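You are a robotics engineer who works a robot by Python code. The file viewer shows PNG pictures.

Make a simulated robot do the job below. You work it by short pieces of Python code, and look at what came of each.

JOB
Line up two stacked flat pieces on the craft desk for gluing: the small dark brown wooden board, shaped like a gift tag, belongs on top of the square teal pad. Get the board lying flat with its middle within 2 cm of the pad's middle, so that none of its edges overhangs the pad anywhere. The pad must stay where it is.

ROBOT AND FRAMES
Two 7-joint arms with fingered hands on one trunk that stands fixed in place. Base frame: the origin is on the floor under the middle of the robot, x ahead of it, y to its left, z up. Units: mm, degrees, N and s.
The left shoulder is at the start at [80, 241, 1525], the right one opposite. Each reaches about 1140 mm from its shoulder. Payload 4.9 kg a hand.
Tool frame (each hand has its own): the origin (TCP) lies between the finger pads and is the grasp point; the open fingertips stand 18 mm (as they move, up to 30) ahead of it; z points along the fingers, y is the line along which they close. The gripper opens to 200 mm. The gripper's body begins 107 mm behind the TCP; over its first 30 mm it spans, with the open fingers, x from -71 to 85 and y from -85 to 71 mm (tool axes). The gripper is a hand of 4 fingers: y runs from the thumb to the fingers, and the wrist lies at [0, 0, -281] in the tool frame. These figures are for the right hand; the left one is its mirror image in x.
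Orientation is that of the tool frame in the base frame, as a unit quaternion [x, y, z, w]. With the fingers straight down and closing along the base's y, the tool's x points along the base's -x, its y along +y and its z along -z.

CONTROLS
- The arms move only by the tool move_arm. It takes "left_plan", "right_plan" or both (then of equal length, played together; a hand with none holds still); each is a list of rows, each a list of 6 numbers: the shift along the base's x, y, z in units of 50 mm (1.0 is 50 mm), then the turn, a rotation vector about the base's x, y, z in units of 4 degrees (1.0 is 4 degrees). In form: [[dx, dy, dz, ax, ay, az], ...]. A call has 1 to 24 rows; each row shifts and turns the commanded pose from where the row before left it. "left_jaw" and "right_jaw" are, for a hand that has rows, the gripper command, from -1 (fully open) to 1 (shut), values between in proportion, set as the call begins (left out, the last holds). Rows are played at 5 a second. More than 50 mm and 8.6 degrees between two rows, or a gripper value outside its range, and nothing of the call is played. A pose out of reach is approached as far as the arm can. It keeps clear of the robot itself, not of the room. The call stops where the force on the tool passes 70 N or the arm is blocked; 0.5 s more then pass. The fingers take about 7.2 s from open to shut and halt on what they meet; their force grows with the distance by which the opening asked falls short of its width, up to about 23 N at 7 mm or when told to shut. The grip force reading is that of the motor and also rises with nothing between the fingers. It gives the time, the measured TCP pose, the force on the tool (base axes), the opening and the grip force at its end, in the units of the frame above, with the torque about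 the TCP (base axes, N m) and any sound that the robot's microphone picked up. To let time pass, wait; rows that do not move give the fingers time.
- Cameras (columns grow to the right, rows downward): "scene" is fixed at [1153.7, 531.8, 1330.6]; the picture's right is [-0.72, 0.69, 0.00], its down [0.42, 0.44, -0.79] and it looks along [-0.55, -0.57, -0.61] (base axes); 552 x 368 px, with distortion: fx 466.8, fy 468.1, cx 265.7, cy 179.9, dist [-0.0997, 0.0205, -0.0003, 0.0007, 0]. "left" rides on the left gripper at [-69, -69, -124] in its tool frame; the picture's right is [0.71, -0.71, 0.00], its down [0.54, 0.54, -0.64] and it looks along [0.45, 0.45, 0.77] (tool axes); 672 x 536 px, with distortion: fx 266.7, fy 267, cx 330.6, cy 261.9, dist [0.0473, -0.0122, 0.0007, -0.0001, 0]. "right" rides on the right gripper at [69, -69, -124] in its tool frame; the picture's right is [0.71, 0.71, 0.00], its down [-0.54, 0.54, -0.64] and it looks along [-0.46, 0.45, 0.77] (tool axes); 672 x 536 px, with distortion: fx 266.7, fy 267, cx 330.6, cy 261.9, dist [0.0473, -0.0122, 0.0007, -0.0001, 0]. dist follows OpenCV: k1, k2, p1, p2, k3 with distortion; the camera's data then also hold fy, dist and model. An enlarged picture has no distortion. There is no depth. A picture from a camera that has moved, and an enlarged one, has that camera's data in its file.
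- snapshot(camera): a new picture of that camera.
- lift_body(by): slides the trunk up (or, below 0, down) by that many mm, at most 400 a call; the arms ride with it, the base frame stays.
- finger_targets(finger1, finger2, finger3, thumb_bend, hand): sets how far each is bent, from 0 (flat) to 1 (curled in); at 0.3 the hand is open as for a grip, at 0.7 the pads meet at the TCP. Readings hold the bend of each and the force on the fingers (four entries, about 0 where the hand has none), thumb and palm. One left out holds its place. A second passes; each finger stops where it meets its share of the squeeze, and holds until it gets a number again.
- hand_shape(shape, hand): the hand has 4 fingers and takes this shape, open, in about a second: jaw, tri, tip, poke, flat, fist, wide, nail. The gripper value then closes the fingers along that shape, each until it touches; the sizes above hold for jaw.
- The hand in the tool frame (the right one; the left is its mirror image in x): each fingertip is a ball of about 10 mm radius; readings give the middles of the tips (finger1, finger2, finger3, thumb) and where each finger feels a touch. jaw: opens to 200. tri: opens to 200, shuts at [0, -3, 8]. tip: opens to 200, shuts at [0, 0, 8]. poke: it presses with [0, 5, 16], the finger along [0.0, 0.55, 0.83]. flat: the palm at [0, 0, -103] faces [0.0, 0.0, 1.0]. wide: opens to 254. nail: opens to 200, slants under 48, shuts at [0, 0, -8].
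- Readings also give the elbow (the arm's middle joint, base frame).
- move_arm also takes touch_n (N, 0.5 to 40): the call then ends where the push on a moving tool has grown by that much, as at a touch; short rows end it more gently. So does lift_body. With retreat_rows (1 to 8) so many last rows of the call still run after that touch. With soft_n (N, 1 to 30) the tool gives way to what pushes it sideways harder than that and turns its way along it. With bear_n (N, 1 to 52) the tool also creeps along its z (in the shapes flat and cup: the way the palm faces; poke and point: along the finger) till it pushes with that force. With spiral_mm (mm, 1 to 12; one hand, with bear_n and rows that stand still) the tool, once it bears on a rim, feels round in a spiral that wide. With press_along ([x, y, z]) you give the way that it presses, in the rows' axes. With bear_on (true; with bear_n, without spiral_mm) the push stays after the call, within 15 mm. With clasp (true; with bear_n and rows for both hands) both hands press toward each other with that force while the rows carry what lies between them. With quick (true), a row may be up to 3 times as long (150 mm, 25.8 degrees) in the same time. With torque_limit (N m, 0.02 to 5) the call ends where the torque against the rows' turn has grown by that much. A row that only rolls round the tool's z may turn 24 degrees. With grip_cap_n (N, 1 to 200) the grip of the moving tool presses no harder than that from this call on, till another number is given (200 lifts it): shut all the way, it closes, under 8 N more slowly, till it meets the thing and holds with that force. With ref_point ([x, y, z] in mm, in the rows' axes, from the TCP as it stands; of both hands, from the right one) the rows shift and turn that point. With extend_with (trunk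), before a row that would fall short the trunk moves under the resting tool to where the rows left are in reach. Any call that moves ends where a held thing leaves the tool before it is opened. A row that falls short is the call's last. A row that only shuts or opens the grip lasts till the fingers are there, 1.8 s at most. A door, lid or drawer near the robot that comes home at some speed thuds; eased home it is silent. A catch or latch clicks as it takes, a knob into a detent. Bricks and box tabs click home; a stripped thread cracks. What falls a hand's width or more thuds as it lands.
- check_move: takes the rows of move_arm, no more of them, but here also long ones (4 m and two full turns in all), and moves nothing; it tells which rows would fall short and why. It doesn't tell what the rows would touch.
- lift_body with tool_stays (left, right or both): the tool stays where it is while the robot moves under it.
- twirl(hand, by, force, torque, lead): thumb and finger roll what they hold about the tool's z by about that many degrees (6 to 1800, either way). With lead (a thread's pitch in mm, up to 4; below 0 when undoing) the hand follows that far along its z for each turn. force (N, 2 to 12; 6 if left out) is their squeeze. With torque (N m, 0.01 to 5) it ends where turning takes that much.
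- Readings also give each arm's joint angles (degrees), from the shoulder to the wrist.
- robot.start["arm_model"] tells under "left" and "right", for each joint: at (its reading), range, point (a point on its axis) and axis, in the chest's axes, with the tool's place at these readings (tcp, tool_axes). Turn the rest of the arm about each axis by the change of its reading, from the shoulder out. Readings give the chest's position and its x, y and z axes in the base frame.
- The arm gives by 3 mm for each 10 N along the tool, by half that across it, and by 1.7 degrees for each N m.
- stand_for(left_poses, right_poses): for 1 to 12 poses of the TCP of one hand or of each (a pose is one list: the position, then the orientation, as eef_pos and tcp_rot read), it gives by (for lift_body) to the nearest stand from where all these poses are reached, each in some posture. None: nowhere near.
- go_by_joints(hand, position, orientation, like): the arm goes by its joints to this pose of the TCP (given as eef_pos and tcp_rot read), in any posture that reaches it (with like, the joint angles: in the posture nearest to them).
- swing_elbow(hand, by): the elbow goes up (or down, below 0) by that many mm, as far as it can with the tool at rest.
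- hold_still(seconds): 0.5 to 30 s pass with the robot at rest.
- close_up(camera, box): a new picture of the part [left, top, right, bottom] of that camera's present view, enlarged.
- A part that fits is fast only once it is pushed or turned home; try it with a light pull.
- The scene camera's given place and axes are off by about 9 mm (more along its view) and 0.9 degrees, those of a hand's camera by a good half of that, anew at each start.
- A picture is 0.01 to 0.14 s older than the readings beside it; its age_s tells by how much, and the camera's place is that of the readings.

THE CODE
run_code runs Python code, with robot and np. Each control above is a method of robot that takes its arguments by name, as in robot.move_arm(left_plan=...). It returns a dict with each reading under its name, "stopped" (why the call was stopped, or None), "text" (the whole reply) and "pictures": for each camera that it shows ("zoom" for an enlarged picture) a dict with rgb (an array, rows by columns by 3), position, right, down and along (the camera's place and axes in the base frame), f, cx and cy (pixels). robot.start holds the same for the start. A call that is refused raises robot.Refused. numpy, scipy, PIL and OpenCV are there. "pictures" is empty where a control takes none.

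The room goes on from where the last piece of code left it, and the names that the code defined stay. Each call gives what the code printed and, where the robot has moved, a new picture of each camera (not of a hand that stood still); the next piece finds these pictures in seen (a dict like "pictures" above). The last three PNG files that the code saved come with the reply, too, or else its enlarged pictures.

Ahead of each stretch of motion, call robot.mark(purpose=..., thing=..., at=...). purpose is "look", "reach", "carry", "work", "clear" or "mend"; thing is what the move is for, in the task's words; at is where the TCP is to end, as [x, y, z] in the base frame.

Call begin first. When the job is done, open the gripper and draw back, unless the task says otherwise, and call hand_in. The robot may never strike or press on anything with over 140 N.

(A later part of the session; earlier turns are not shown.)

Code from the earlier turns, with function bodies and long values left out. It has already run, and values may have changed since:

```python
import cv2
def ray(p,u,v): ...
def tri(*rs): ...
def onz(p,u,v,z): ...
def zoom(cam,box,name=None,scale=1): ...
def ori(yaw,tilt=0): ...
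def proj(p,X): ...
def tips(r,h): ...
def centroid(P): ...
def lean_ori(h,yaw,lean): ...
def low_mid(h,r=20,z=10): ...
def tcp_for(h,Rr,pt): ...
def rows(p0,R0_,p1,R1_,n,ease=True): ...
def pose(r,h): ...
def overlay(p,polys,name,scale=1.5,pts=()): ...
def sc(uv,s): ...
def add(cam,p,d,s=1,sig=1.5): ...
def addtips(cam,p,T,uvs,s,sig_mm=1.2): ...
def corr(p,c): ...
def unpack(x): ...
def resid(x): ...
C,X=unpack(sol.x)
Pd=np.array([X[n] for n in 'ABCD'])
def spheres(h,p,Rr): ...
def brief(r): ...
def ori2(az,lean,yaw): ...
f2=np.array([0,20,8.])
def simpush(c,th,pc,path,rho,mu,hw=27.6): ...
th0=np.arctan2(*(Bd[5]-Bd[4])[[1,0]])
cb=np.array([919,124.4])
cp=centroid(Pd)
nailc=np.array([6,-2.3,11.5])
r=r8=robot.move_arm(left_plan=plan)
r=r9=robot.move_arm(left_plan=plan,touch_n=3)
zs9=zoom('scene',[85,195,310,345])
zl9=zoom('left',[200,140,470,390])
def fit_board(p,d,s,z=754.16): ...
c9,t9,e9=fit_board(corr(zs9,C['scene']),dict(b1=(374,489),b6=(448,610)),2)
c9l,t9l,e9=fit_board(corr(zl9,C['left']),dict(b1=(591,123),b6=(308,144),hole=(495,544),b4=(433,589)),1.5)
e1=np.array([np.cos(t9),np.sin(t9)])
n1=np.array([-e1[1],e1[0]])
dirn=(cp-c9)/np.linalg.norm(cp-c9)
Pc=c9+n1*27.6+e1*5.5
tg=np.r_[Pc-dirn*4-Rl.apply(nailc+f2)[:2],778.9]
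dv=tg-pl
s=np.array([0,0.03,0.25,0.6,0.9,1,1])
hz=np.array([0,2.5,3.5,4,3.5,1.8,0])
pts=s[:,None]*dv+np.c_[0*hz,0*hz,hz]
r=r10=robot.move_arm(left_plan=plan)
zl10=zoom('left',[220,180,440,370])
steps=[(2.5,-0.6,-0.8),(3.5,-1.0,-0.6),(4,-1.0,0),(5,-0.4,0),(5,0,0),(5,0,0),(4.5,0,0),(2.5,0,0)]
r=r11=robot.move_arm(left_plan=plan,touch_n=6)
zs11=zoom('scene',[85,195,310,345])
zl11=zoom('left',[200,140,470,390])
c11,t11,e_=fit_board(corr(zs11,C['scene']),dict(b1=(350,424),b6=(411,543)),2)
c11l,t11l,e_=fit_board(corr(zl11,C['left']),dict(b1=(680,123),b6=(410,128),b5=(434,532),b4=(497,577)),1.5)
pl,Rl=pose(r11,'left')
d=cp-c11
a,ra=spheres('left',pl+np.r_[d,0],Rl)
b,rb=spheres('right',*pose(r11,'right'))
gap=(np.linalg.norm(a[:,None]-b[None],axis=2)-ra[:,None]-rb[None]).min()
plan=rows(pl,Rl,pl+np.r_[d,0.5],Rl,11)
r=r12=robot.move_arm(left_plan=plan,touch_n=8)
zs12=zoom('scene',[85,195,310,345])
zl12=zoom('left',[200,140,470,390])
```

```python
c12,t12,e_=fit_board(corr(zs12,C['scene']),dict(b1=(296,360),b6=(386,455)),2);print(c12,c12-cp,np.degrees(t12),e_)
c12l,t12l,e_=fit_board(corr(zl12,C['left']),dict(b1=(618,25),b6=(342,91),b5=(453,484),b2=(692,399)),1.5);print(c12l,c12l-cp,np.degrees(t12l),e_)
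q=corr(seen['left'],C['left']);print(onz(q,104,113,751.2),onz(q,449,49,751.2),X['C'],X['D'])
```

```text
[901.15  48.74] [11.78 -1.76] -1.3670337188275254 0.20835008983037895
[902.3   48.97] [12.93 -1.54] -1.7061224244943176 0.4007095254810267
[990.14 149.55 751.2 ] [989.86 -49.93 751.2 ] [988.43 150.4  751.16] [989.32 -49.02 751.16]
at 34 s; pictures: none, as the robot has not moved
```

```python
pl,Rl=pose(r12,'left');pr,Rr=pose(r12,'right')
tl=np.array([770,215,920.]);tr=np.array([710,-150,920.])
L1=np.array([[0.5,3,2],[0,4,6],[-2,5,10],[-4,6,11],[-5,6,9],[-4,5,6]],float)
R1=np.array([[0,0,0],[0,0,0],[0,0,4],[0,0,9],[-2,-2,10],[-3,-3,7]],float)
mk=lambda A:[[float(v) for v in np.r_[d/50,0,0,0]] for d in A]
c=robot.check_move(left_plan=mk(L1)+mk([tl-pl-L1.sum(0)]),right_plan=mk(R1)+mk([tr-pr-R1.sum(0)]));print(c['text'].split('\n')[0])
assert 'every row is in reach' in c['text']
robot.mark(purpose='clear',thing='wooden board and teal pad',at=[float(v) for v in tl])
r=robot.move_arm(left_plan=mk(L1),right_plan=mk(R1));print(r['stopped'])
if not r['stopped']:
    pl,Rl=pose(r,'left');pr,Rr=pose(r,'right')
    r=robot.move_arm(left_plan=rows(pl,Rl,tl,Rl,22),right_plan=rows(pr,Rr,tr,Rr,22),left_jaw=-1,right_jaw=-1)
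brief(r)
zsF=zoom('scene',[85,195,310,345]);overlay(corr(zsF,C['scene']),[Pd,[np.r_[cp,754.2]]],'a.png',2)
```

```text
every row is in reach
None
stopped: None t 40.4
left [770.2, 216.6, 918.6] F [-0.5, 1.1, -0.8] ff [0.0, 0.0, 0.1, 0.1, 0.0, 0.1] open 200.0
[[863.2, 276.2, 923.6], [725.5, 293.3, 852.6], [682.7, 151.0, 900.2], [821.2, 133.4, 970.5]]
right [709.9, -150.8, 919.8] F [0.6, 0.6, -0.8] ff [0.0, 0.0, 0.0, 0.1, 0.0, 0.1] open 199.5
[[615.0, -147.3, 863.9], [687.8, -51.9, 963.6], [811.6, -145.9, 963.0], [739.0, -241.7, 863.8]]
at 40 s; pictures: scene, right, left, a.png
```

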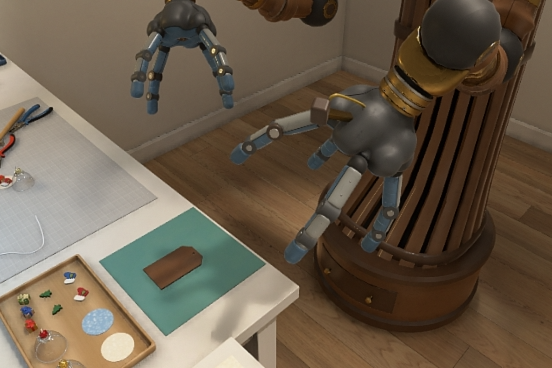

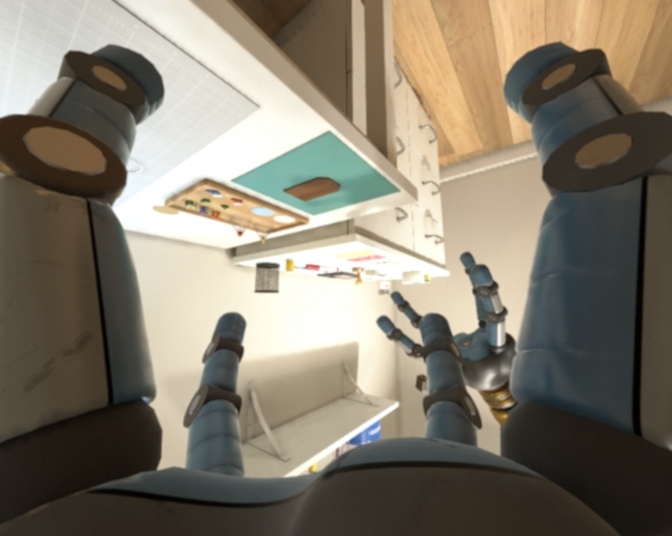

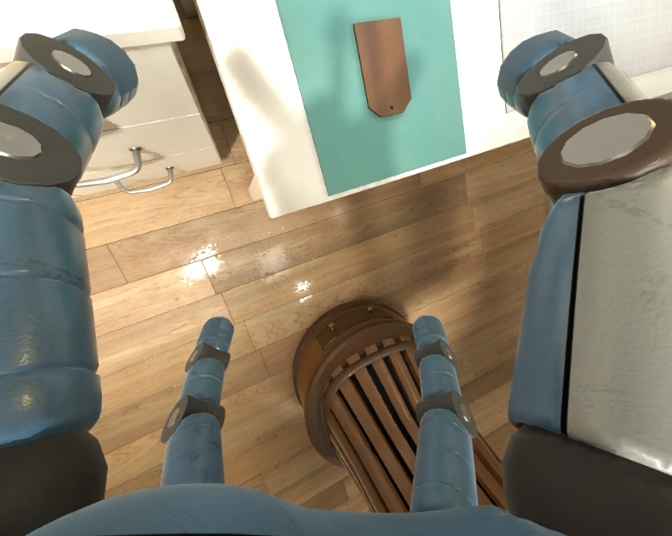

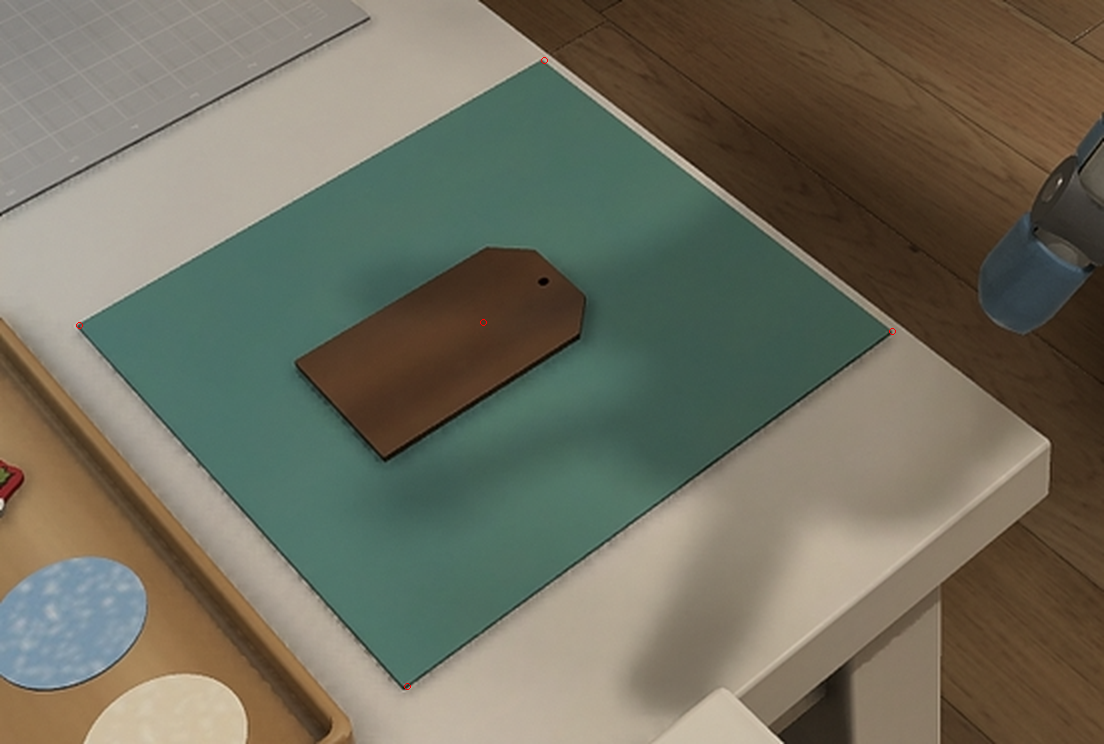

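```python
q=corr(zsF,C['scene'])
BF=np.array([onz(q,*sc(uv,2),754.2) for uv in [(296,361),(487,246),(535,250),(585,295),(579,333),(386,455)]])
PF=np.array([onz(q,*sc(uv,2),751.2) for uv in [(543,60),(892,332),(405,686),(79,325)]])
print('centroid off',np.linalg.norm(centroid(BF)-centroid(PF)),'outline middle off',np.linalg.norm(((BF[0]+BF[5]+BF[2]+BF[3])/4)[:2]-centroid(PF)))
print('pad shift',np.linalg.norm(PF-Pd,axis=1),'least margin',min(cv2.pointPolygonTest(PF[:,:2].astype(np.float32),(float(p[0]),float(p[1])),True) for p in BF))
```

```text
centroid off 12.589284999229568 outline middle off 11.408911032489327
pad shift [0.71 0.51 0.62 0.36] least margin 43.19293502546673
at 40 s; pictures: none, as the robot has not moved
```

Request:
hand_in()

```text
Handed in.
```

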